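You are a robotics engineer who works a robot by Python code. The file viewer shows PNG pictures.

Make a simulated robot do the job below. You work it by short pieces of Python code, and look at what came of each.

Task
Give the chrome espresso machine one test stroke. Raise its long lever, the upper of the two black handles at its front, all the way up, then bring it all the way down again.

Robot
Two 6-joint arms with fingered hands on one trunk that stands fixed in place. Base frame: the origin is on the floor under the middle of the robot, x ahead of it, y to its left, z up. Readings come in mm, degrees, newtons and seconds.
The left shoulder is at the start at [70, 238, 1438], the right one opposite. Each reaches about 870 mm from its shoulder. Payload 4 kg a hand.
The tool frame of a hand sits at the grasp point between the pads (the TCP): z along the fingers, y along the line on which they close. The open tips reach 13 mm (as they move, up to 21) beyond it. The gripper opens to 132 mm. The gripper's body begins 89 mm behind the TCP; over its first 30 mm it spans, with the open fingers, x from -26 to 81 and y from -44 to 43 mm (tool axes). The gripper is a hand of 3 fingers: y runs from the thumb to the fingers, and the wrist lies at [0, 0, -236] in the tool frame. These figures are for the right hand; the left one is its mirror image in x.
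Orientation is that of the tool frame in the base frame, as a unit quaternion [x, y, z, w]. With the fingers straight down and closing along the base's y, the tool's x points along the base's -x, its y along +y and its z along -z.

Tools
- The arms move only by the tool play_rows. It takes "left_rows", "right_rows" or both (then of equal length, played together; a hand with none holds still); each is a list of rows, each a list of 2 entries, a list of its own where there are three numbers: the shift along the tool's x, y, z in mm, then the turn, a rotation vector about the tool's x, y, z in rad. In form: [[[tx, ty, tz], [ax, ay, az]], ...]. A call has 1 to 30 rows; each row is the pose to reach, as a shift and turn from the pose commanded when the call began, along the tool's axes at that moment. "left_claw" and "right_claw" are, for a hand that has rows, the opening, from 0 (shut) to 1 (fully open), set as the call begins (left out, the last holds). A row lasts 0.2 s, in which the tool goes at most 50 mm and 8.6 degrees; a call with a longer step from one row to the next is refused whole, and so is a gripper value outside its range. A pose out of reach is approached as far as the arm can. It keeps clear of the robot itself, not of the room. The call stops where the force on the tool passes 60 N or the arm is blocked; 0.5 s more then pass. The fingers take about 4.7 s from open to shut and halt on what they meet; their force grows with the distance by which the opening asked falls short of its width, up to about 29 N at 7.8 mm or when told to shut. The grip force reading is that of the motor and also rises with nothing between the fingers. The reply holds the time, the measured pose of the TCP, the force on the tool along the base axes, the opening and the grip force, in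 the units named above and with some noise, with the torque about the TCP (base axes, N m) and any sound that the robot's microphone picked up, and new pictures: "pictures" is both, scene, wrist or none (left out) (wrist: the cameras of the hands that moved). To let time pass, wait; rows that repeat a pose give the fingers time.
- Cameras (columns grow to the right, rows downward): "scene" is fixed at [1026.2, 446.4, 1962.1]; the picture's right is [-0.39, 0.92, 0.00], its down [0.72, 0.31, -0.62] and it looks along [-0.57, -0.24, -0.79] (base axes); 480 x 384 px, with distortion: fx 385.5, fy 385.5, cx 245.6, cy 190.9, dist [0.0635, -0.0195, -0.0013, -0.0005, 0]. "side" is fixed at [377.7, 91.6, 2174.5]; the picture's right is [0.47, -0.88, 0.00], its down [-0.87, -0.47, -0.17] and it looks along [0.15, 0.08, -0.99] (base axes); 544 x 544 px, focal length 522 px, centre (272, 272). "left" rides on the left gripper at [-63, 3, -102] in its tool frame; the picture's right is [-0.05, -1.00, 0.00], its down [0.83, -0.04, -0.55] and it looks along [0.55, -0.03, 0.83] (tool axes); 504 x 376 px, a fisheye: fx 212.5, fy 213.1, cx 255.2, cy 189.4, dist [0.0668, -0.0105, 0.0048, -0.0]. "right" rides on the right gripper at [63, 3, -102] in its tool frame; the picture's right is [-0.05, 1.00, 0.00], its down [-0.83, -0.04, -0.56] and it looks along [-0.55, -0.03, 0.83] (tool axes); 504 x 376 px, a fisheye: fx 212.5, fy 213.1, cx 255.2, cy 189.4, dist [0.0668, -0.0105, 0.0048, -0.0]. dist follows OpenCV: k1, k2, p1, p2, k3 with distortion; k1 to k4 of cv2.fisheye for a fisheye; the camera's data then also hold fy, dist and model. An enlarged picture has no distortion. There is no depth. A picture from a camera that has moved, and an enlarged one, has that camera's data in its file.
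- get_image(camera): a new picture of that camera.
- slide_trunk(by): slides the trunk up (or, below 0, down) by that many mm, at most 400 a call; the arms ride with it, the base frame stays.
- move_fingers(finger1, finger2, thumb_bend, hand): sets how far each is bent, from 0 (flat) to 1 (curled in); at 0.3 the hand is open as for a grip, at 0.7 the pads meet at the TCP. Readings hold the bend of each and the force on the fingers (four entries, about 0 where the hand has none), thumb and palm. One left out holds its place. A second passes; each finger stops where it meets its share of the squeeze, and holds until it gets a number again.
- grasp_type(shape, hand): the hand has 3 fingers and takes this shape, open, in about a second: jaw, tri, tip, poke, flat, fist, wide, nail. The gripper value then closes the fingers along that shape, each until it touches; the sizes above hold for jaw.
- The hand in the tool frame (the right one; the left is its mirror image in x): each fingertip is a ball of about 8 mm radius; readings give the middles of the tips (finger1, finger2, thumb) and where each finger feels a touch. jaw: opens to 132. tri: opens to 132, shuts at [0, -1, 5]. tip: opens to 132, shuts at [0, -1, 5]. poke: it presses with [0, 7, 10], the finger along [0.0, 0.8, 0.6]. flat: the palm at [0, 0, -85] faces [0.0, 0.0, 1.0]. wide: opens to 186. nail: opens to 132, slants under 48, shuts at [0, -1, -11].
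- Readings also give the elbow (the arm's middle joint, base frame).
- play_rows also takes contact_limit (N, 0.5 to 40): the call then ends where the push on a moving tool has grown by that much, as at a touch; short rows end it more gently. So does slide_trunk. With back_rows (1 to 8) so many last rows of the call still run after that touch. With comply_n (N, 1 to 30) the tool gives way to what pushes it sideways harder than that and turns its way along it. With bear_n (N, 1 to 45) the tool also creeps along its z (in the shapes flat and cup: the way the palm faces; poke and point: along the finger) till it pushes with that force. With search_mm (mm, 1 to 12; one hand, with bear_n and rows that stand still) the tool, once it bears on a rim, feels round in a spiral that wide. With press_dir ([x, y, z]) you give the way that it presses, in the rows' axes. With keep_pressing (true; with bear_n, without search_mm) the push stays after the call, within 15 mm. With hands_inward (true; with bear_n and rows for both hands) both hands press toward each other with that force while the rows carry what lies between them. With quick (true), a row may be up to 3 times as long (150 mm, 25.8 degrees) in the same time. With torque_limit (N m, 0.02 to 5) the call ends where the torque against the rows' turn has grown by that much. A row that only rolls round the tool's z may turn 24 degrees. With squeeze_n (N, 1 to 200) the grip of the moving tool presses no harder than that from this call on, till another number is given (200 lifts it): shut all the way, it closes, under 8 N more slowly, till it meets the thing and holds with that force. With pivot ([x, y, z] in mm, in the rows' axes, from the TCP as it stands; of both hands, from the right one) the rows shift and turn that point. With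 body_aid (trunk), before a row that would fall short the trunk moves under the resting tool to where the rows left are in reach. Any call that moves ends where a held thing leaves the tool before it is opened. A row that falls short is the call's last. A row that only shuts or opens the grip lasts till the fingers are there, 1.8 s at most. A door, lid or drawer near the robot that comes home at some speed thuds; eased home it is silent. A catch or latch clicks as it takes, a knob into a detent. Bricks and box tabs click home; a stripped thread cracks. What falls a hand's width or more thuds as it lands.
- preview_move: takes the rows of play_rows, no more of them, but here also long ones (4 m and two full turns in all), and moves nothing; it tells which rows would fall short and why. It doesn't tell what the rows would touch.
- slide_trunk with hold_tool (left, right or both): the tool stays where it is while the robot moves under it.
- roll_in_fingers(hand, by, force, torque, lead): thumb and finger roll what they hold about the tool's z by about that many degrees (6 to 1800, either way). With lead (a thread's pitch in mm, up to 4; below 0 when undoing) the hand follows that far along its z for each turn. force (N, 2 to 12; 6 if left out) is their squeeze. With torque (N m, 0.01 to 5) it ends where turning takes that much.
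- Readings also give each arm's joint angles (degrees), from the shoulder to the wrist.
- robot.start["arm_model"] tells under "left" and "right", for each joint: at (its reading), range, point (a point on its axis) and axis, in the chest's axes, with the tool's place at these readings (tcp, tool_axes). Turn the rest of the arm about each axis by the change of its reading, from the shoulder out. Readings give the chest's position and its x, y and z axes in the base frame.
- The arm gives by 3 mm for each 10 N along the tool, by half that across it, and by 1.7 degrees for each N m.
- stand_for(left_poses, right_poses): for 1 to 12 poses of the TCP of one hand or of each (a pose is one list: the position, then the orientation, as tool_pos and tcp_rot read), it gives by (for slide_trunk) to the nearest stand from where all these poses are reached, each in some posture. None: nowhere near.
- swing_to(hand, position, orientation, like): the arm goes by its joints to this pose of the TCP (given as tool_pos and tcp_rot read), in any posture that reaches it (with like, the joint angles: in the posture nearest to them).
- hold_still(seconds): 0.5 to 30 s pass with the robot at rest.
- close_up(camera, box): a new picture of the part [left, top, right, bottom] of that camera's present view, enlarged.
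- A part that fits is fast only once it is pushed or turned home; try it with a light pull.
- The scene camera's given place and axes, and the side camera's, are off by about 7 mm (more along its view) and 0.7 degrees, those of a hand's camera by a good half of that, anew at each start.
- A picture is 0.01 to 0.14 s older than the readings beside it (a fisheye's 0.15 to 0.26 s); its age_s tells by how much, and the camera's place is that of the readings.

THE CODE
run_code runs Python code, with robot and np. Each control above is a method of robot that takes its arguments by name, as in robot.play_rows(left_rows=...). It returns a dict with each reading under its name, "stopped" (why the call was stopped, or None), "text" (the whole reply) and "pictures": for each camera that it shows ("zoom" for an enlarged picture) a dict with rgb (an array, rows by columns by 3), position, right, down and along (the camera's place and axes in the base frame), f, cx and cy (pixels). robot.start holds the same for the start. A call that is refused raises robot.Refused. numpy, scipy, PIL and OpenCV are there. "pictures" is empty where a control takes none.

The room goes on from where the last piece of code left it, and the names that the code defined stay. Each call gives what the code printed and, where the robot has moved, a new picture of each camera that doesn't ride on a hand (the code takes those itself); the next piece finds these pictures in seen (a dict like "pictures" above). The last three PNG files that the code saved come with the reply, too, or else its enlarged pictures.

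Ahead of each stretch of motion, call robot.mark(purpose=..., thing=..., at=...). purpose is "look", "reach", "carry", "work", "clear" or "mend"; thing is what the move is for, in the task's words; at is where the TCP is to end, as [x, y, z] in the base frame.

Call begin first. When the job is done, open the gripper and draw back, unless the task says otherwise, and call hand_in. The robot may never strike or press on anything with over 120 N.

Request:
begin()

```text
The code runs in /workdir/runs/start0.
t: 0.0
left_tool_pos: [377.4, 484.5, 1421.9]
left_tcp_rot: [0.0, 1.0, 0.0, -0.001]
left_ft_force: [-0.9, -0.4, -0.1]
left_torque: [0.04, 0.02, -0.05]
left_grip_width: 132.0
left_finger_force: 0.1
left_shape: jaw
left_bend: [0.3, 0.3, 0.3]
left_finger forces: [0.1, 0.0, 0.1, 0.0, 0.0, 0.0]
left_fingertips: [[-11.8, 73.7, 4.4], [11.8, 74.6, 5.3], [0.0, -75.3, 4.0]]
left_joint angles: [12.8, 121.4, 0.0, 101.5, -56.9, 96.5, -80.1]
left_elbow: [61.6, 511.4, 1608.2]
right_tool_pos: [658.6, -236.4, 1159.7]
right_tcp_rot: [0.0, 1.0, 0.0, -0.001]
right_ft_force: [0.6, -0.8, -0.6]
right_torque: [0.02, -0.02, 0.0]
right_grip_width: 131.9
right_finger_force: 0.0
right_shape: jaw
right_bend: [0.3, 0.3, 0.3]
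right_finger forces: [0.1, 0.0, 0.0, 0.0, 0.0, 0.1]
right_fingertips: [[13.0, 74.2, 4.9], [-12.4, 74.2, 4.9], [0.6, -74.8, 3.7]]
right_joint angles: [57.2, 0.0, 0.0, 58.3, 0.0, -115.4, -90.0]
right_elbow: [356.1, -234.1, 1287.7]
trunk travel left (down, up): [-883.0, 57.0]
chest position: [4.3, 1.4, 1437.6]
chest axes: [[1.0, 0.0, -0.0026], [0.0, 1.0, -0.001], [0.0026, 0.001, 1.0]]
at 0 s; pictures: scene, side
```

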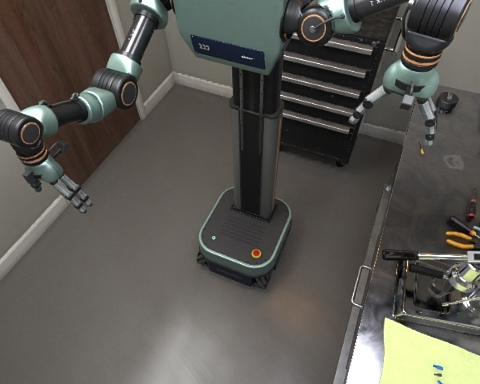

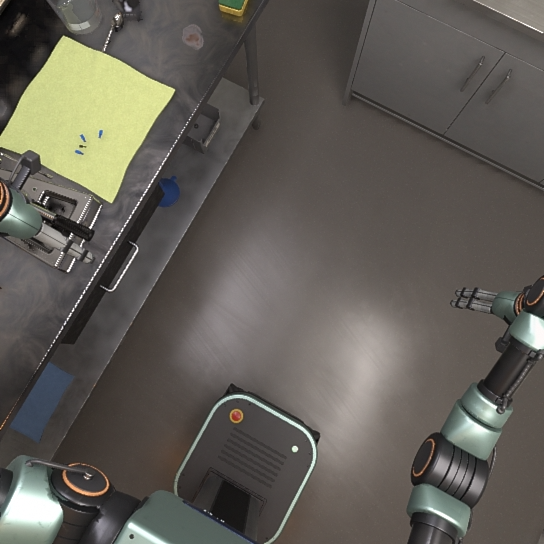

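```python
from PIL import Image
import json
print(robot.start.keys())
print(robot.start["arm_model"])
def sv(p,name,s=1):
    im=Image.fromarray(np.asarray(p['rgb']).astype('uint8'))
    if s!=1: im=im.resize((int(im.width*s),int(im.height*s)),Image.LANCZOS)
    im.save(name)
r=robot.close_up(camera='scene',box=[360,220,480,340]); z1=r['pictures']['zoom']; sv(z1,'a.png'); print({k:v for k,v in z1.items() if k!='rgb'}, z1['rgb'].shape)
r=robot.close_up(camera='side',box=[0,140,140,280]); z2=r['pictures']['zoom']; sv(z2,'b.png'); print({k:v for k,v in z2.items() if k!='rgb'}, z2['rgb'].shape)
r=robot.get_image(camera='left'); z3=r['pictures']['left']; sv(z3,'c.png',2); print({k:v for k,v in z3.items() if k!='rgb'})
```

```text
dict_keys(['stopped', 'text', 't', 'left_tool_pos', 'left_tcp_rot', 'left_ft_force', 'left_torque', 'left_grip_width', 'left_finger_force', 'left_shape', 'left_bend', 'left_finger forces', 'left_fingertips', 'left_joint angles', 'left_elbow', 'right_tool_pos', 'right_tcp_rot', 'right_ft_force', 'right_torque', 'right_grip_width', 'right_finger_force', 'right_shape', 'right_bend', 'right_finger forces', 'right_fingertips', 'right_joint angles', 'right_elbow', 'trunk travel left (down, up)', 'chest position', 'chest axes', 'pictures', 'arm_model'])
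{'left': {'at': [12.79, 121.43, 0.0, 101.5, -56.92, 96.54, -80.15], 'range': [[-66.0, 170.0], [-23.0, 147.0], [0.0, 0.0], [2.0, 144.0], [-164.0, 164.0], [-115.0, 115.0], [-172.0, 172.0]], 'point': [[66.2, 166.4, 0.8], [66.2, 236.2, 0.9], [55.0, 318.2, 49.8], [57.9, 509.5, 170.8], [159.1, 517.3, 198.9], [368.9, 480.8, 224.2], [369.2, 480.8, 169.2]], 'axis': [[0.0, -1.0, -0.001], [0.9746, -0.0002, 0.224], [0.0, 0.0, 0.0], [0.1911, 0.5224, -0.831], [-0.9783, 0.1703, -0.1179], [0.1712, 0.9852, 0.0019], [-0.0043, -0.0012, 1.0]], 'slides': [False, False, False, False, False, False, False], 'tcp': [369.9, 481.1, -12.1], 'tool_axes': [[-1.0, 0.0002, -0.0043], [0.0002, 1.0, 0.0012], [0.0043, 0.0012, -1.0]]}, 'right': {'at': [57.22, 0.0, 0.0, 58.3, -0.01, -115.43, -90.01], 'range': [[-66.0, 170.0], [-23.0, 147.0], [0.0, 0.0], [2.0, 144.0], [-164.0, 164.0], [-115.0, 115.0], [-172.0, 172.0]], 'point': [[66.2, -169.4, 0.4], [66.2, -239.2, 0.4], [147.2, -239.1, -51.5], [352.3, -239.0, -147.3], [456.2, -239.0, -130.5], [649.6, -239.1, -37.6], [649.8, -239.1, -92.6]], 'axis': [[0.0, -1.0, -0.001], [-0.5392, 0.0009, -0.8422], [0.0, 0.0, 0.0], [0.0, -1.0, -0.001], [0.9013, -0.0005, 0.4332], [-0.0001, -1.0, -0.0009], [0.0042, 0.0009, -1.0]], 'slides': [False, False, False, False, False, False, False], 'tcp': [650.6, -238.9, -273.9], 'tool_axes': [[-1.0, -0.0002, -0.0042], [-0.0002, 1.0, 0.0009], [0.0042, 0.0009, -1.0]]}}
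{'position': array([1026.2,  446.4, 1962.1]), 'right': array([-0.3942,  0.919 ,  0.    ]), 'down': array([ 0.7233,  0.3102, -0.6169]), 'along': array([-0.567 , -0.2432, -0.787 ]), 'f': 1247.4, 'cx': -297.9, 'cy': -92.9, 'age_s': 0.073} (384, 480, 3)
{'position': array([ 377.7,   91.6, 2174.5]), 'right': array([ 0.4736, -0.8807,  0.    ]), 'down': array([-0.8683, -0.467 , -0.1671]), 'along': array([ 0.1472,  0.0792, -0.9859]), 'f': 2029.6, 'cx': 1056.9, 'cy': 512.9, 'age_s': 0.071} (544, 544, 3)
{'position': array([ 440. ,  487.8, 1523.1]), 'right': array([ 5.110e-02, -9.987e-01, -1.000e-04]), 'down': array([-0.8302, -0.0426,  0.5558]), 'along': array([-0.5551, -0.0283, -0.8313]), 'f': 212.5, 'cx': 255.2, 'cy': 189.4, 'fy': 213.1, 'dist': array([ 0.0668, -0.0105,  0.0048, -0.    ]), 'model': 'fisheye', 'age_s': 0.181}
at 0 s; pictures: a.png, b.png, c.png
```

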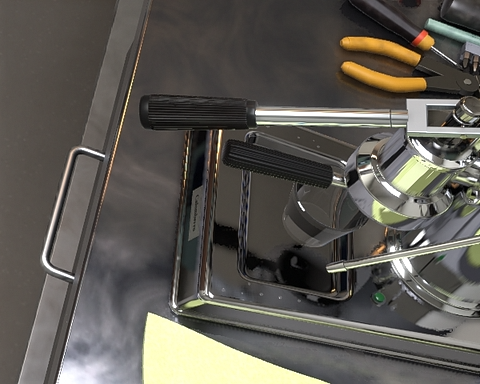

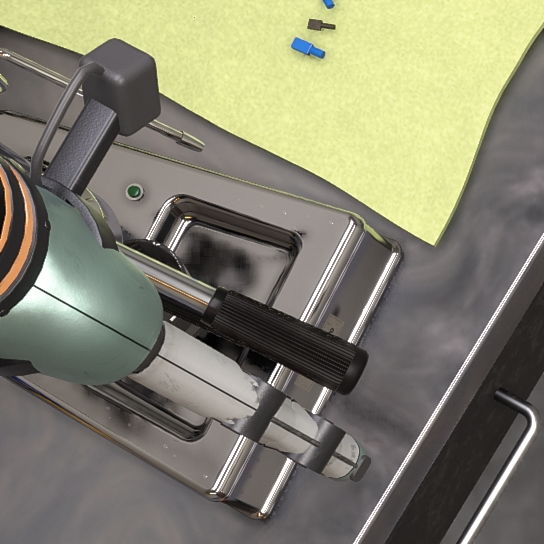

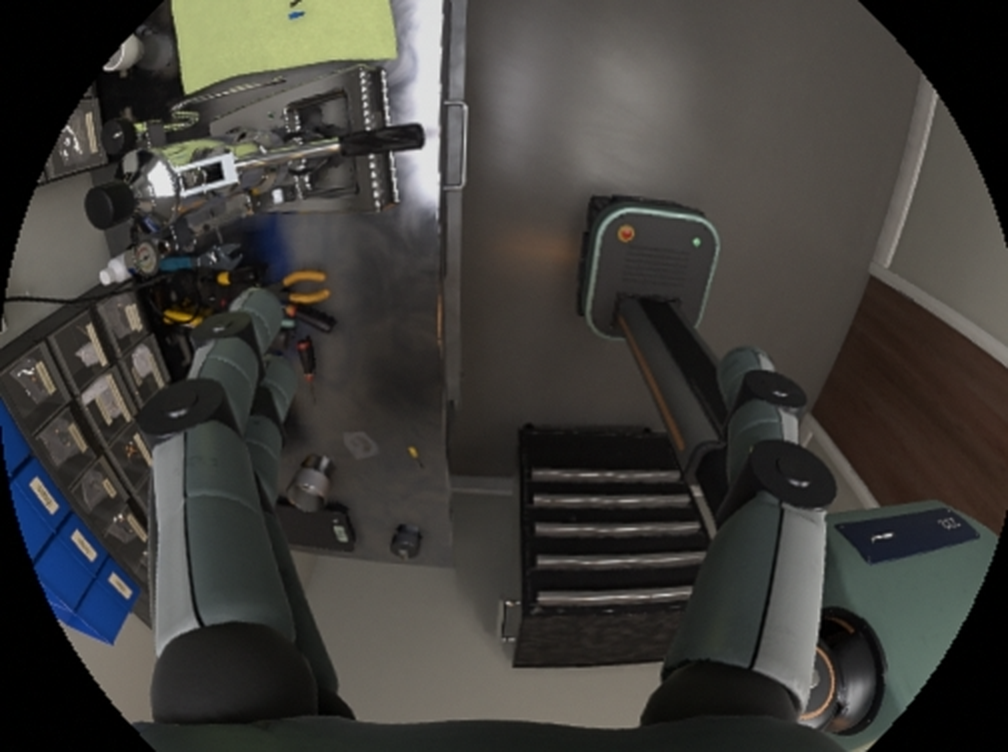

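```python
r=robot.close_up(camera='left',box=[30,20,230,150]); z4=r['pictures']['zoom']; sv(z4,'a.png',2); print({k:v for k,v in z4.items() if k!='rgb'}, z4['rgb'].shape)
r=robot.close_up(camera='left',box=[60,55,140,115]); z5=r['pictures']['zoom']; sv(z5,'b.png',2); print({k:v for k,v in z5.items() if k!='rgb'}, z5['rgb'].shape)
r=robot.close_up(camera='scene',box=[425,235,480,290]); z6=r['pictures']['zoom']; sv(z6,'c.png',2); print({k:v for k,v in z6.items() if k!='rgb'}, z6['rgb'].shape)
```

```text
{'position': array([ 440. ,  487.8, 1523.1]), 'right': array([ 5.110e-02, -9.987e-01, -1.000e-04]), 'down': array([-0.8302, -0.0426,  0.5558]), 'along': array([-0.5551, -0.0283, -0.8313]), 'f': 249.0, 'cx': 533.8, 'cy': 533.8, 'age_s': 0.181} (504, 504, 3)
{'position': array([ 440. ,  487.8, 1523.1]), 'right': array([ 5.110e-02, -9.987e-01, -1.000e-04]), 'down': array([-0.8302, -0.0426,  0.5558]), 'along': array([-0.5551, -0.0283, -0.8313]), 'f': 624.0, 'cx': 885.4, 'cy': 679.0, 'age_s': 0.181} (504, 504, 3)
{'position': array([1026.2,  446.4, 1962.1]), 'right': array([-0.3942,  0.919 ,  0.    ]), 'down': array([ 0.7233,  0.3102, -0.6169]), 'along': array([-0.567 , -0.2432, -0.787 ]), 'f': 2724.7, 'cx': -1197.5, 'cy': -307.1, 'age_s': 0.073} (384, 480, 3)
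at 0 s; pictures: a.png, b.png, c.png
```

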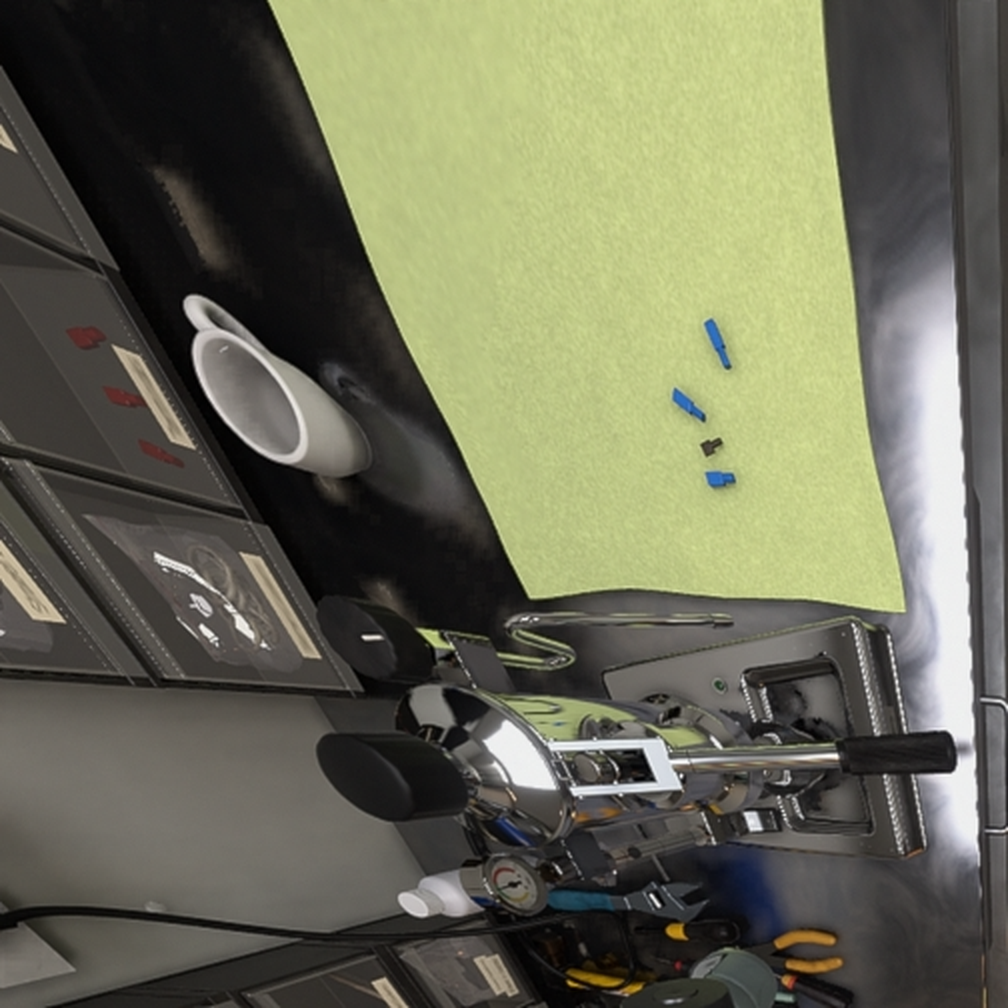

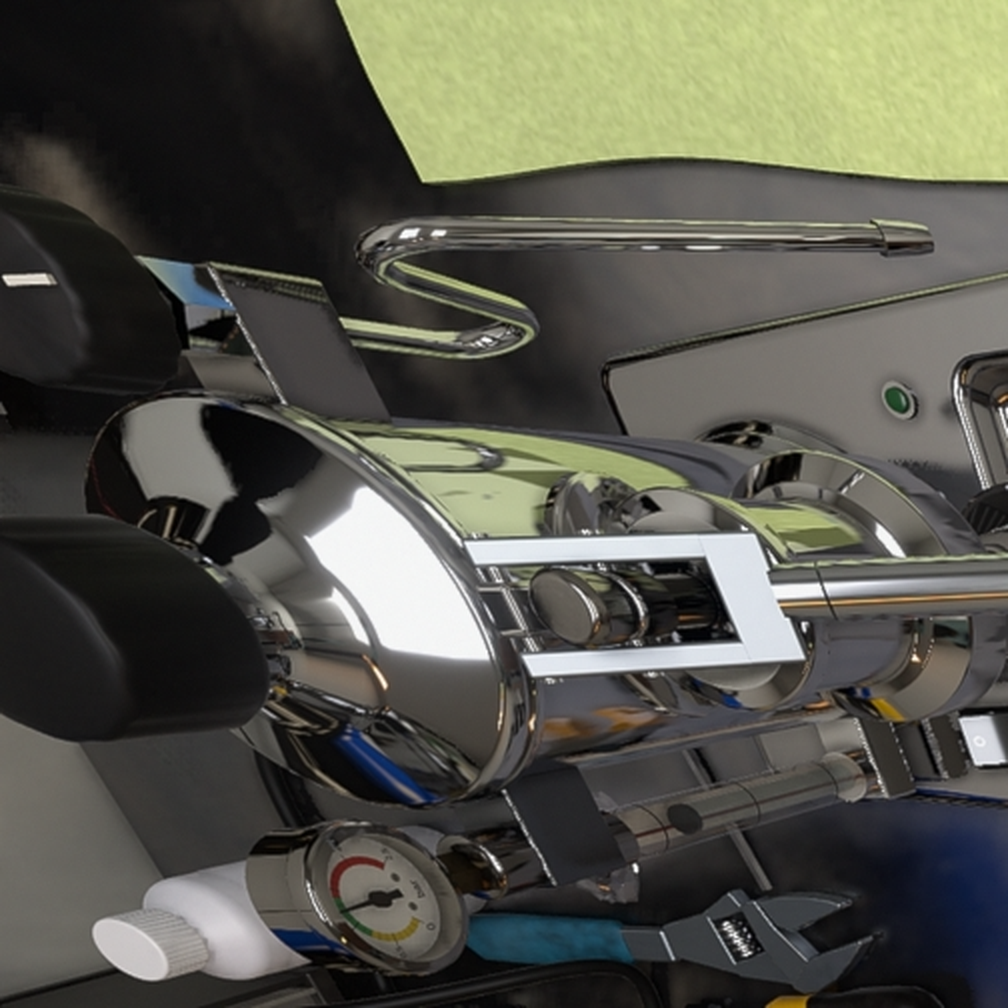

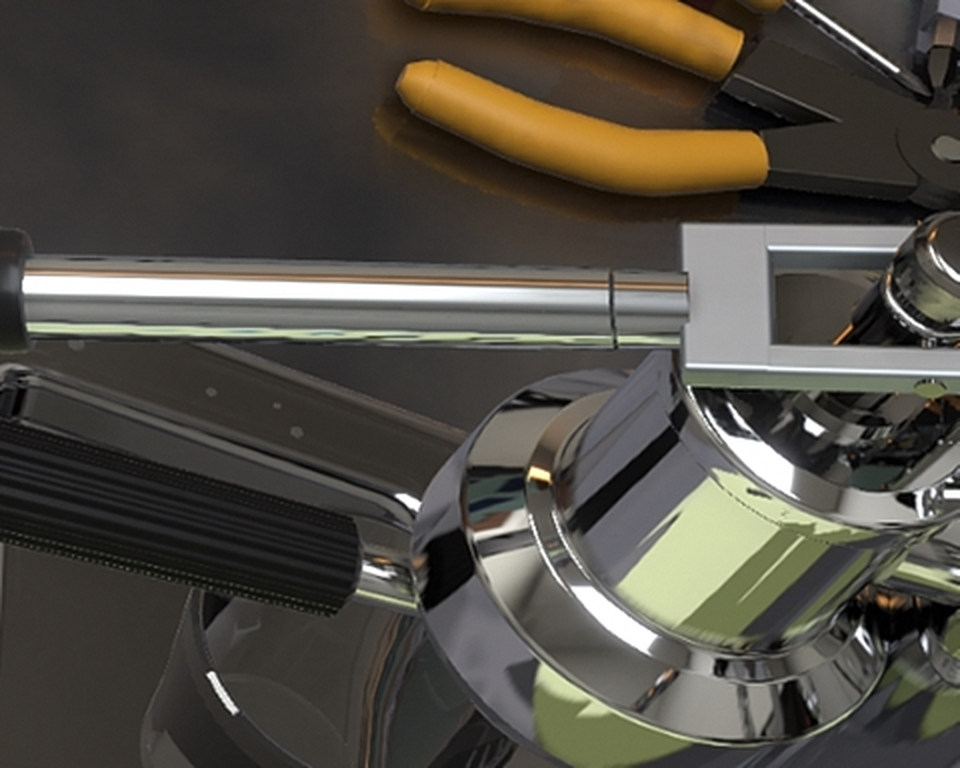

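```python
np.set_printoptions(precision=1,suppress=True)
def ray(p,u,v):
    d=p['along']+p['right']*(u-p['cx'])/p['f']+p['down']*(v-p['cy'])/p.get('fy',p['f'])
    return np.array(p['position'],float), d/np.linalg.norm(d)
def tri(*obs):
    A=np.zeros((3,3));b=np.zeros(3);rs=[ray(*o) for o in obs]
    for o,d in rs:
        M=np.eye(3)-np.outer(d,d);A+=M;b+=M@o
    X=np.linalg.solve(A,b)
    return X,[round(float(np.linalg.norm(np.cross(X-o,d))),1) for o,d in rs]
def proj(p,X):
    d=np.array(X)-p['position'];z=d@p['along']
    return np.array([p['cx']+p['f']*(d@p['right'])/z,p['cy']+p['f']*(d@p['down'])/z])
print('end',tri((z1,141,112),(z2,359,373),(z4,953/2,751/2)), tri((z1,141,112),(z4,953/2,751/2)))
print('junction',tri((z1,255,114),(z2,213,305),(z4,838/2,756/2)),tri((z1,255,114),(z4,838/2,756/2)))
print('fork -x',tri((z6,341,112.5),(z5,803/2,659/2)))
print('fork +x',tri((z6,341,184),(z5,755/2,534/2)))
print('fork in -x',tri((z6,768/2,248/2),(z5,738/2,640/2)))
print('fork in +x',tri((z6,768/2,346/2),(z5,706/2,556/2)))
print('cloth corner',tri((z1,148,312),(z2,435,245),(z4,905/2,611/2)))
print('lamp',tri((z1,379,297),(z2,134,191),(z4,719/2,685/2)))
print('wand tip',tri((z1,328,268),(z2,203,147),(z4,732/2,621/2)))
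r=robot.close_up(camera='left',box=[155,45,225,100]); z7=r['pictures']['zoom']; sv(z7,'a.png',2)
r=robot.close_up(camera='left',box=[80,70,125,105]); z8=r['pictures']['zoom']; sv(z8,'b.png',2)
r=robot.close_up(camera='scene',box=[375,235,450,295]); z9=r['pictures']['zoom']; sv(z9,'c.png',2)
```

```text
end (array([ 425.6,  577.3, 1048.1]), [4.6, 7.1, 2.5]) (array([ 424.4,  579.9, 1050.8]), [1.0, 1.0])
junction (array([ 419.1,  653.4, 1088.7]), [5.1, 8.4, 3.3]) (array([ 418.2,  656.5, 1091.8]), [0.9, 0.9])
fork -x (array([ 396.2,  746.2, 1141.6]), [1.2, 1.2])
fork +x (array([ 424.1,  748.6, 1140.5]), [1.2, 1.2])
fork in -x (array([ 400.4,  757.3, 1148.3]), [1.3, 1.3])
fork in +x (array([ 418.8,  759. , 1146.7]), [1.4, 1.4])
cloth corner (array([527.1, 638.5, 912.3]), [6.4, 9.2, 2.8])
lamp (array([462.6, 800.4, 961. ]), [6.1, 8.0, 2.2])
wand tip (array([ 498.4,  734.7, 1038.7]), [6.1, 8.4, 2.6])
at 0 s; pictures: a.png, b.png, c.png
```

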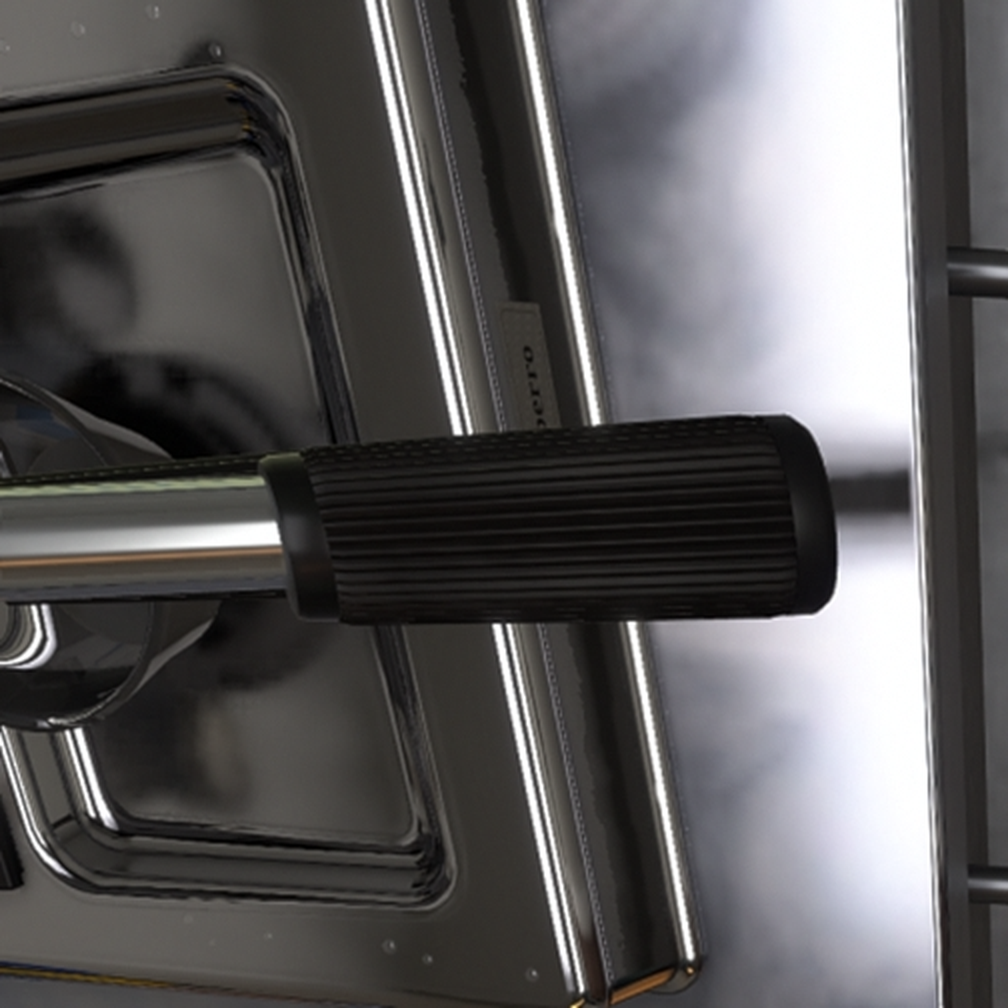

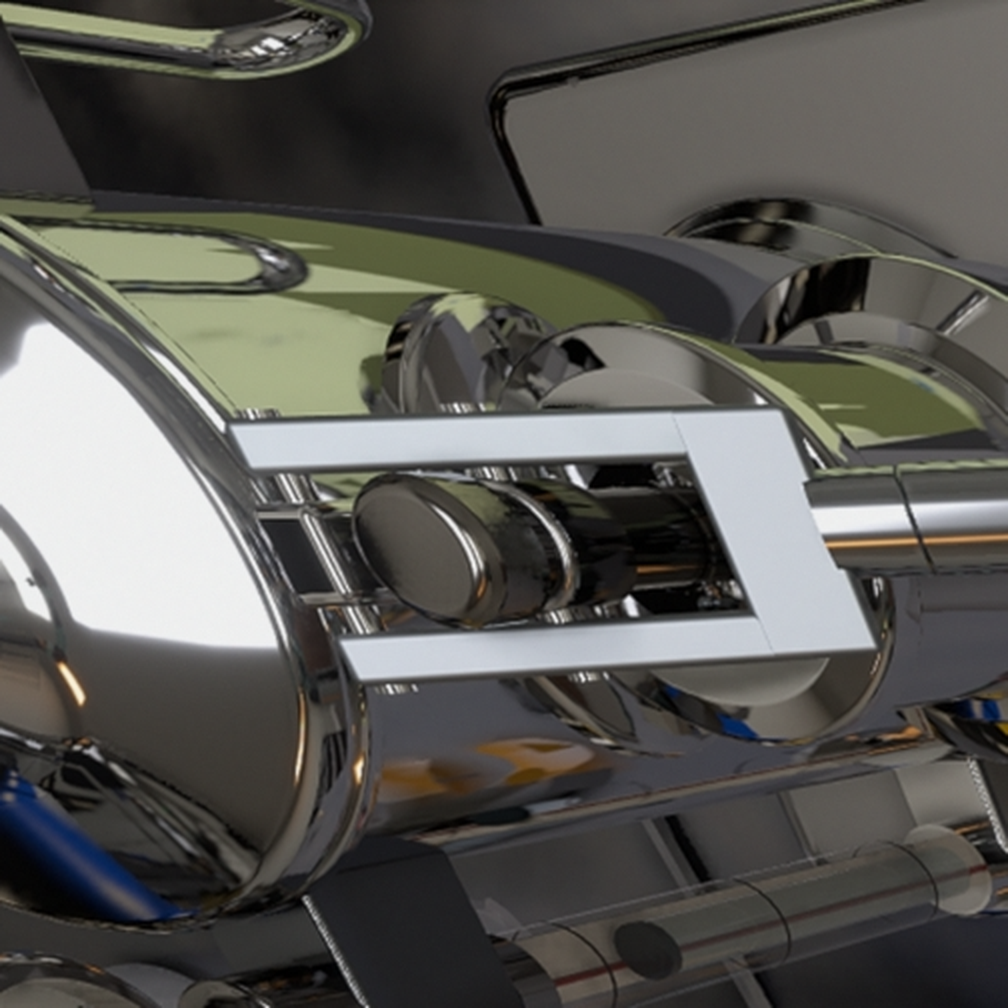

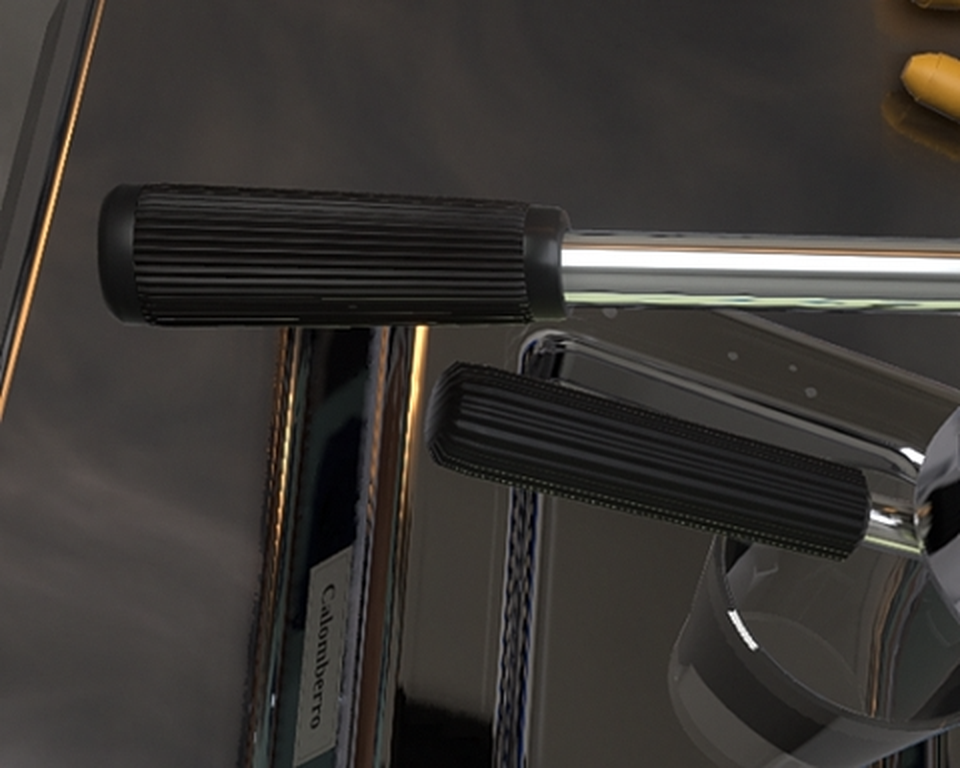

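```python
from scipy.spatial.transform import Rotation as Rot, Slerp
from scipy.optimize import least_squares
E=tri((z9,103/2,253/2),(z7,822/2,513/2)); J=tri((z9,568/2,262/2),(z7,272/2,535/2)); print(E,J)
E0=E[0]; F0=np.array([410,750,1136.]); a=(F0-E0)/np.linalg.norm(F0-E0); print(a*1000,np.degrees(np.arcsin(a[2])),np.degrees(np.arctan2(-a[0],a[1])))
def online(p,u,v,P0,a):
    o,d=ray(p,u,v); s=np.linalg.lstsq(np.c_[a,-d],o-P0,rcond=None)[0]; return P0+s[0]*a,s[0],np.linalg.norm(P0+s[0]*a-o-s[1]*d)
print('rear pin',online(z8,327/2,550/2,E0,a)); print('piston pin',online(z8,526/2,542/2,E0,a))
print('piston pin +x end',tri((z6,932/2,388/2),(z8,462/2,405/2)))
am=robot.start['arm_model']['left']; C0=np.array(robot.start['chest position']); CA=np.array(robot.start['chest axes']).T
def fk(q,dz=0,full=False):
    R=np.eye(3);t=np.zeros(3);pts=[]
    for i in range(7):
        ax=np.array(am['axis'][i]);p=np.array(am['point'][i]);pts.append(C0+CA@(R@p+t)+[0,0,dz])
        if np.linalg.norm(ax)<.5: continue
        Ri=Rot.from_rotvec(ax/np.linalg.norm(ax)*np.radians(q[i]-am['at'][i])).as_matrix()
        t=R@(p-Ri@p)+t;R=R@Ri
    P=C0+CA@(R@np.array(am['tcp'])+t)+[0,0,dz];Rt=CA@R@np.array(am['tool_axes']).T
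    return (P,Rt,pts) if full else (P,Rt)
idx=[0,1,3,4,5,6];rng=np.array(am['range'])[idx]
def ik(P,R,q0,dz=0):
    def f(x):
        q=np.zeros(7);q[idx]=x;p,r=fk(q,dz)
        return np.r_[p-P,200*Rot.from_matrix(r@R.T).as_rotvec()]
    s=least_squares(f,np.clip(np.array(q0)[idx],rng[:,0]+.01,rng[:,1]-.01),bounds=(rng[:,0],rng[:,1]))
    q=np.zeros(7);q[idx]=s.x;return q,np.linalg.norm(s.fun)
PV=online(z8,327/2,550/2,E0,a)[0]
h=np.array([a[0],a[1],0]);h/=np.linalg.norm(h); Z=np.array([0,0,1.]); n=np.cross(Z,h)
def toolR(pitch):
    p=np.radians(pitch); z=h*np.cos(p)-Z*np.sin(p); y=n; return np.c_[np.cross(y,z),y,z]
def lev(th,Rr): t=np.radians(th); return PV+Rr*(-h*np.cos(t)+Z*np.sin(t))
q0=robot.start['left_joint angles']
for dz in (0,-100,-200):
  for off in (20,35):
    print('dz',dz,'off',off); q=np.array(q0);q[6]+=90
    for th in (65,50,35,20,5,-10,-27):
        q,e=ik(lev(th,215),toolR(th+off),q,dz); print(th,lev(th,215),q,round(e,1),fk(q,dz,True)[2][3])
```

```text
(array([ 424.2,  579.6, 1050.8]), [0.9, 0.9]) (array([ 418.2,  657.8, 1092.7]), [1.1, 1.1])
[-74.6 892.  445.9] 26.483240706694602 4.779677695209491
rear pin (array([ 405.9,  799.4, 1160.7]), np.float64(246.36216583680152), np.float64(0.808191731020498))
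piston pin (array([ 407.5,  780.3, 1151.1]), np.float64(224.98724410182297), np.float64(0.6595676893897919))
piston pin +x end (array([ 422.9,  780.8, 1154.9]), [1.8, 1.8])
dz 0 off 20
65 [ 413.4  708.8 1355.5] [-18.6 119.5   0.   56.9 -60.2  87.3 -23.5] 0.0 [ 149.2  516.6 1578.1]
50 [ 417.4  661.6 1325.4] [ -5.  112.1   0.   86.2 -87.6  87.1   2.4] 0.0 [ 110.9  534.5 1555.9]
35 [ 420.5  623.8 1284. ] [ -12.7  115.1    0.   103.2 -101.5   84.8   24.2] 0.0 [ 129.6  527.7 1564.4]
20 [ 422.7  598.  1234.2] [ -33.1  131.1    0.   110.3 -107.2   77.9   49.3] 0.0 [ 210.6  479.2 1598.3]
5 [ 423.7  585.9 1179.4] [ -55.   147.     0.   107.9 -109.3   77.    70.9] 3.1 [ 307.8  412.1 1567.9]
-10 [ 423.5  588.4 1123.3] [ -66.   147.     0.   106.3 -118.8   81.1   80.9] 43.2 [ 328.3  412.1 1520.1]
-27 [ 421.8  608.5 1063.1] [ -66.   142.7    0.   107.  -124.5   82.3   80.1] 118.6 [ 315.6  431.8 1514.5]
dz 0 off 35
65 [ 413.4  708.8 1355.5] [-43.1 123.7   0.   26.8 -30.1  99.9 -42.4] 0.0 [ 213.9  504.2 1547.5]
50 [ 417.4  661.6 1325.4] [ -9.8 114.1   0.   72.8 -69.1  86.5 -10.6] 0.0 [ 122.3  530.2 1561.9]
35 [ 420.5  623.8 1284. ] [ -6.5 109.5   0.   94.7 -90.9  85.6  11.4] 0.0 [ 112.4  539.8 1540.9]
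20 [ 422.7  598.  1234.2] [ -22.1  119.4    0.   106.6 -101.    77.3   33.7] 0.0 [ 157.4  516.8 1572.8]
5 [ 423.7  585.9 1179.4] [ -44.3  137.1    0.   108.8 -106.8   70.5   58.5] 0.0 [ 256.   455.7 1585.3]
-10 [ 423.5  588.4 1123.3] [ -63.2  147.     0.   104.3 -112.6   72.2   76. ] 13.6 [ 324.   412.1 1532.5]
-27 [ 421.8  608.5 1063.1] [ -66.   143.1    0.   104.9 -121.1   74.8   79.1] 80.6 [ 316.8  430.2 1515. ]
dz -100 off 20
65 [ 413.4  708.8 1355.5] [-26.  130.    0.   37.7 -48.8  98.2 -34. ] 0.0 [ 187.7  483.1 1510.2]
50 [ 417.4  661.6 1325.4] [ -5.9 125.5   0.   76.8 -74.   89.7  -6.2] 0.0 [ 119.4  498.6 1520. ]
35 [ 420.5  623.8 1284. ] [ -5.5 124.6   0.   98.2 -90.5  88.3  15.2] 0.0 [ 117.6  501.4 1516.5]
20 [ 422.7  598.  1234.2] [ -17.5  130.9    0.   110.4 -101.5   86.2   36.7] 0.0 [ 162.1  479.7 1529.4]
5 [ 423.7  585.9 1179.4] [ -37.1  142.7    0.   113.4 -107.5   85.3   58.6] 0.0 [ 248.3  431.7 1523.4]
-10 [ 423.5  588.4 1123.3] [ -55.3  147.     0.   110.5 -115.6   90.3   74. ] 16.6 [ 308.6  412.1 1466.4]
-27 [ 421.8  608.5 1063.1] [ -66.   147.     0.   105.7 -120.6   94.    79.3] 56.8 [ 328.3  412.1 1420.1]
dz -100 off 35
65 [ 413.4  708.8 1355.5] [-44.4 129.4   0.   10.7 -28.4 112.2 -45.7] 17.1 [ 234.2  485.2 1462.6]
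50 [ 417.4  661.6 1325.4] [-12.6 126.    0.   61.2 -57.2  93.4 -18.6] 0.0 [ 140.7  496.9 1515.5]
35 [ 420.5  623.8 1284. ] [ -4.  122.2   0.   88.  -77.7  88.3   3.9] 0.0 [ 112.3  508.8 1506.4]
20 [ 422.7  598.  1234.2] [ -9.8 123.7   0.  104.4 -92.6  85.2  24. ] 0.0 [ 130.3  504.2 1508.3]
5 [ 423.7  585.9 1179.4] [ -26.2  133.     0.   112.1 -102.9   81.1   45.4] 0.0 [ 193.8  472.  1521. ]
-10 [ 423.5  588.4 1123.3] [ -47.3  144.8    0.   110.4 -108.7   80.9   65.6] 0.0 [ 283.2  422.4 1493.8]
-27 [ 421.8  608.5 1063.1] [ -66.   147.     0.   103.7 -118.    86.7   78.4] 22.1 [ 328.3  412.1 1420.1]
dz -200 off 20
65 [ 413.4  708.8 1355.5] [-36.4 137.8   0.   10.7 -42.2 110.6 -45.7] 20.2 [ 235.6  453.  1411.3]
50 [ 417.4  661.6 1325.4] [-11.3 137.3   0.   59.4 -62.   95.5 -18.7] 0.0 [ 146.   454.9 1463.3]
35 [ 420.5  623.8 1284. ] [ -4.  136.4   0.   87.4 -78.4  90.    3.7] 0.0 [ 116.6  458.4 1467.7]
20 [ 422.7  598.  1234.2] [ -8.2 137.8   0.  104.9 -92.3  88.9  24.2] 0.0 [ 134.   452.7 1469.1]
5 [ 423.7  585.9 1179.4] [ -21.4  142.2    0.   113.9 -103.7   90.7   44.6] 0.0 [ 190.8  434.1 1463. ]
-10 [ 423.5  588.4 1123.3] [ -40.3  147.     0.   114.  -111.7   96.1   62.6] 1.2 [ 267.2  412.1 1423.8]
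-27 [ 421.8  608.5 1063.1] [ -61.9  147.     0.   105.6 -120.9  105.1   74.9] 12.9 [ 321.7  412.1 1338.5]
dz -200 off 35
65 [ 413.4  708.8 1355.5] [-34.2 134.3   0.   10.7 -34.5 114.7 -43.9] 48.7 [ 220.9  467.  1406.5]
50 [ 417.4  661.6 1325.4] [-23.5 137.1   0.   36.  -45.5 105.4 -31.9] 0.0 [ 191.6  455.6 1441.7]
35 [ 420.5  623.8 1284. ] [ -6.  134.8   0.   75.  -65.   92.4  -7.1] 0.0 [ 123.8  465.  1459.6]
20 [ 422.7  598.  1234.2] [ -4.7 134.2   0.   96.5 -80.9  87.8  13.1] 0.0 [ 118.6  467.5 1458.2]
5 [ 423.7  585.9 1179.4] [-13.3 136.2   0.  109.6 -95.2  86.7  32.8] 0.0 [ 152.7  459.3 1456.5]
-10 [ 423.5  588.4 1123.3] [ -29.5  141.1    0.   114.2 -106.8   88.5   52.2] 0.0 [ 219.5  439.  1440.3]
-27 [ 421.8  608.5 1063.1] [ -52.5  146.4    0.   108.4 -114.8   94.4   69.3] 0.0 [ 300.5  414.7 1377.2]
at 0 s; pictures: none, as the robot has not moved
```

```python
import time
def graspR(th,off,roll):
    ax=toolR(th)[:,2]
    return Rot.from_rotvec(ax*np.radians(roll)).as_matrix()@toolR(th+off)
def margin(q): return np.min(np.minimum(q[idx]-rng[:,0],rng[:,1]-q[idx]))
t0=time.time();res=[]
for br,qs in (('up',np.array([-5,120,0,100,-90,85,15.])),('dn',np.array([0,55,0,100,-80,20,0.]))):
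 for dz in (0,-100,-200):
  for off in (20,35,50):
   for roll in (-45,-20,0,20):
    q=qs.copy();m=99;Q=[]
    for th in (15,40,60):
        q,e=ik(lev(th,212),graspR(th,off,roll),q,dz);m=min(m,margin(q)-e);Q.append(q)
    q=Q[0]
    for th in (-10,-27):
        q,e=ik(lev(th,212),graspR(th,off,roll),q,dz);m=min(m,margin(q)-e);Q.insert(0,q)
    res.append((round(m,1),br,dz,off,roll,Q[0],Q[2],Q[-1]))
res.sort(key=lambda x:-x[0])
for br in ('up','dn'):
  for x in [x for x in res if x[1]==br][:14]: print(*x)
print(time.time()-t0)
```

```text
1.3 up -200 20 -45 [ -64.7  142.1    0.   110.6 -138.1  112.8  118.7] [   0.4  119.8    0.   122.2 -121.7   97.5   72.7] [ -2.3 131.    0.   57.2 -61.9  89.9  19. ]
0.4 up -200 20 -20 [ -63.   146.6    0.   107.5 -125.9  107.    95. ] [  -5.7  131.3    0.   114.9 -106.4   91.    50.3] [-17.1 135.5   0.   39.4 -51.6  98.3 -13.6]
-1.8 up -200 35 -20 [ -49.   136.5    0.   117.1 -134.2  100.1   85.8] [   6.4  119.7    0.   111.9 -102.5   91.3   37.3] [-33.4 133.8   0.   10.7 -31.4 111.  -26.7]
-5.9 up -100 50 -20 [ -56.3  133.7    0.   114.6 -138.3   84.6   90.2] [  14.8   90.     0.   109.3 -115.3  102.7   28.1] [-25.8 121.6   0.   28.1 -27.6 103.  -24.5]
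-8.8 up -200 35 -45 [ -49.2  121.5    0.   122.5 -163.   109.3   99.2] [  23.5   90.     0.   121.4 -133.1  110.8   47.3] [  2.6 125.5   0.   53.1 -54.1  89.6  12.9]
-10.8 up -200 20 0 [ -61.9  147.     0.   105.1 -120.7  105.    74.6] [-11.6 138.3   0.  108.7 -97.1  89.4  30.8] [-38.7 139.2   0.   10.7 -43.1 110.8 -44.9]
-20.3 up -100 35 0 [ -66.   147.     0.   103.3 -117.7   86.7   78. ] [-14.2 125.4   0.  107.7 -97.1  84.   30.5] [-36.9 129.9   0.   23.6 -35.2 106.6 -40.4]
-22.6 up -200 50 -20 [ -15.4   88.3    0.   125.1 -164.   105.7   39.4] [ 18.5 107.1   0.  106.1 -98.7  96.1  24.9] [-30.8 129.1   0.   10.7 -21.7 113.5 -25.4]
-23.7 up -100 35 -45 [ -66.   132.9    0.   115.1 -154.4  100.5  117. ] [   3.9   90.     0.   123.7 -140.4  104.1   61.3] [ 26.1 101.6   0.   72.6 -84.7  94.3  24.6]
-23.8 up -200 20 20 [ -62.3  147.     0.   101.7 -116.6  105.1   54.5] [-17.8 143.5   0.  102.9 -90.6  90.5  11.4] [-41.  140.7   0.   10.7 -46.7 112.4 -63.9]
-25.0 up -100 50 0 [ -59.5  145.3    0.   103.6 -112.1   77.4   71.2] [ -7.6 118.2   0.  100.4 -87.7  84.7  17.9] [-44.  127.    0.   12.7 -22.  115.  -43.5]
-28.3 up -200 35 0 [ -52.1  145.7    0.   108.4 -115.4   94.6   68.8] [ -6.5 133.9   0.  101.6 -86.4  87.3  19.4] [-36.4 135.7   0.   10.7 -35.5 114.8 -43.8]
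-31.2 up -200 50 -45 [ -36.7  111.6    0.   126.  -164.   100.8   84.4] [  30.    90.     0.   114.4 -120.5  106.    40.5] [  5.7 120.2   0.   47.5 -45.1  90.7   6.4]
-31.3 up -100 35 -20 [ -66.   144.3    0.   109.1 -130.    90.9   98.5] [   9.    90.     0.   117.7 -128.9  106.7   35.4] [ -9.6 121.3   0.   50.2 -50.9  93.2 -11.1]
1.3 dn -200 20 -45 [ -64.7  142.1    0.   110.6 -138.1  112.8  118.7] [   0.4  119.8    0.   122.2 -121.7   97.5   72.7] [ -2.3 131.    0.   57.2 -61.9  89.9  19. ]
0.4 dn -200 20 -20 [ -63.   146.6    0.   107.5 -125.9  107.    95. ] [  -5.7  131.3    0.   114.9 -106.4   91.    50.3] [-17.1 135.5   0.   39.4 -51.6  98.3 -13.6]
-1.8 dn -200 35 -20 [ -49.   136.5    0.   117.1 -134.2  100.1   85.8] [   6.4  119.7    0.   111.9 -102.5   91.3   37.3] [-33.4 133.8   0.   10.7 -31.4 111.  -26.7]
-5.9 dn -100 50 -20 [ -56.3  133.7    0.   114.6 -138.3   84.6   90.2] [  14.8   90.     0.   109.3 -115.3  102.7   28.1] [-25.8 121.6   0.   28.1 -27.6 103.  -24.5]
-8.8 dn -200 35 -45 [ -49.2  121.5    0.   122.5 -163.   109.3   99.2] [  23.5   90.     0.   121.4 -133.1  110.8   47.3] [  2.6 125.5   0.   53.1 -54.1  89.6  12.9]
-10.8 dn -200 20 0 [ -61.9  147.     0.   105.1 -120.7  105.    74.6] [-11.6 138.3   0.  108.7 -97.1  89.4  30.8] [-38.7 139.2   0.   10.7 -43.1 110.8 -44.9]
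-20.3 dn -100 35 0 [ -66.   147.     0.   103.3 -117.7   86.7   78. ] [-14.2 125.4   0.  107.7 -97.1  84.   30.5] [-36.9 129.9   0.   23.6 -35.2 106.6 -40.4]
-22.6 dn -200 50 -20 [ -15.4   88.3    0.   125.1 -164.   105.7   39.4] [ 18.5 107.1   0.  106.1 -98.7  96.1  24.9] [-30.8 129.1   0.   10.7 -21.7 113.5 -25.4]
-23.7 dn -100 35 -45 [ -66.   132.9    0.   115.1 -154.4  100.5  117. ] [   3.9   90.     0.   123.7 -140.4  104.1   61.3] [ 26.1 101.6   0.   72.6 -84.7  94.3  24.6]
-23.8 dn -200 20 20 [ -62.3  147.     0.   101.7 -116.6  105.1   54.5] [-17.8 143.5   0.  102.9 -90.6  90.5  11.4] [-41.  140.7   0.   10.7 -46.7 112.4 -63.9]
-25.0 dn -100 50 0 [ -59.5  145.3    0.   103.6 -112.1   77.4   71.2] [ -7.6 118.2   0.  100.4 -87.7  84.7  17.9] [-44.  127.    0.   12.7 -22.  115.  -43.5]
-28.3 dn -200 35 0 [ -52.1  145.7    0.   108.4 -115.4   94.6   68.8] [ -6.5 133.9   0.  101.6 -86.4  87.3  19.4] [-36.4 135.7   0.   10.7 -35.5 114.8 -43.8]
-31.2 dn -200 50 -45 [ -36.7  111.6    0.   126.  -164.   100.8   84.4] [  30.    90.     0.   114.4 -120.5  106.    40.5] [  5.7 120.2   0.   47.5 -45.1  90.7   6.4]
-31.3 dn -100 35 -20 [ -66.   144.3    0.   109.1 -130.    90.9   98.5] [   9.    90.     0.   117.7 -128.9  106.7   35.4] [ -9.6 121.3   0.   50.2 -50.9  93.2 -11.1]
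6.470013380050659
at 0 s; pictures: none, as the robot has not moved
```

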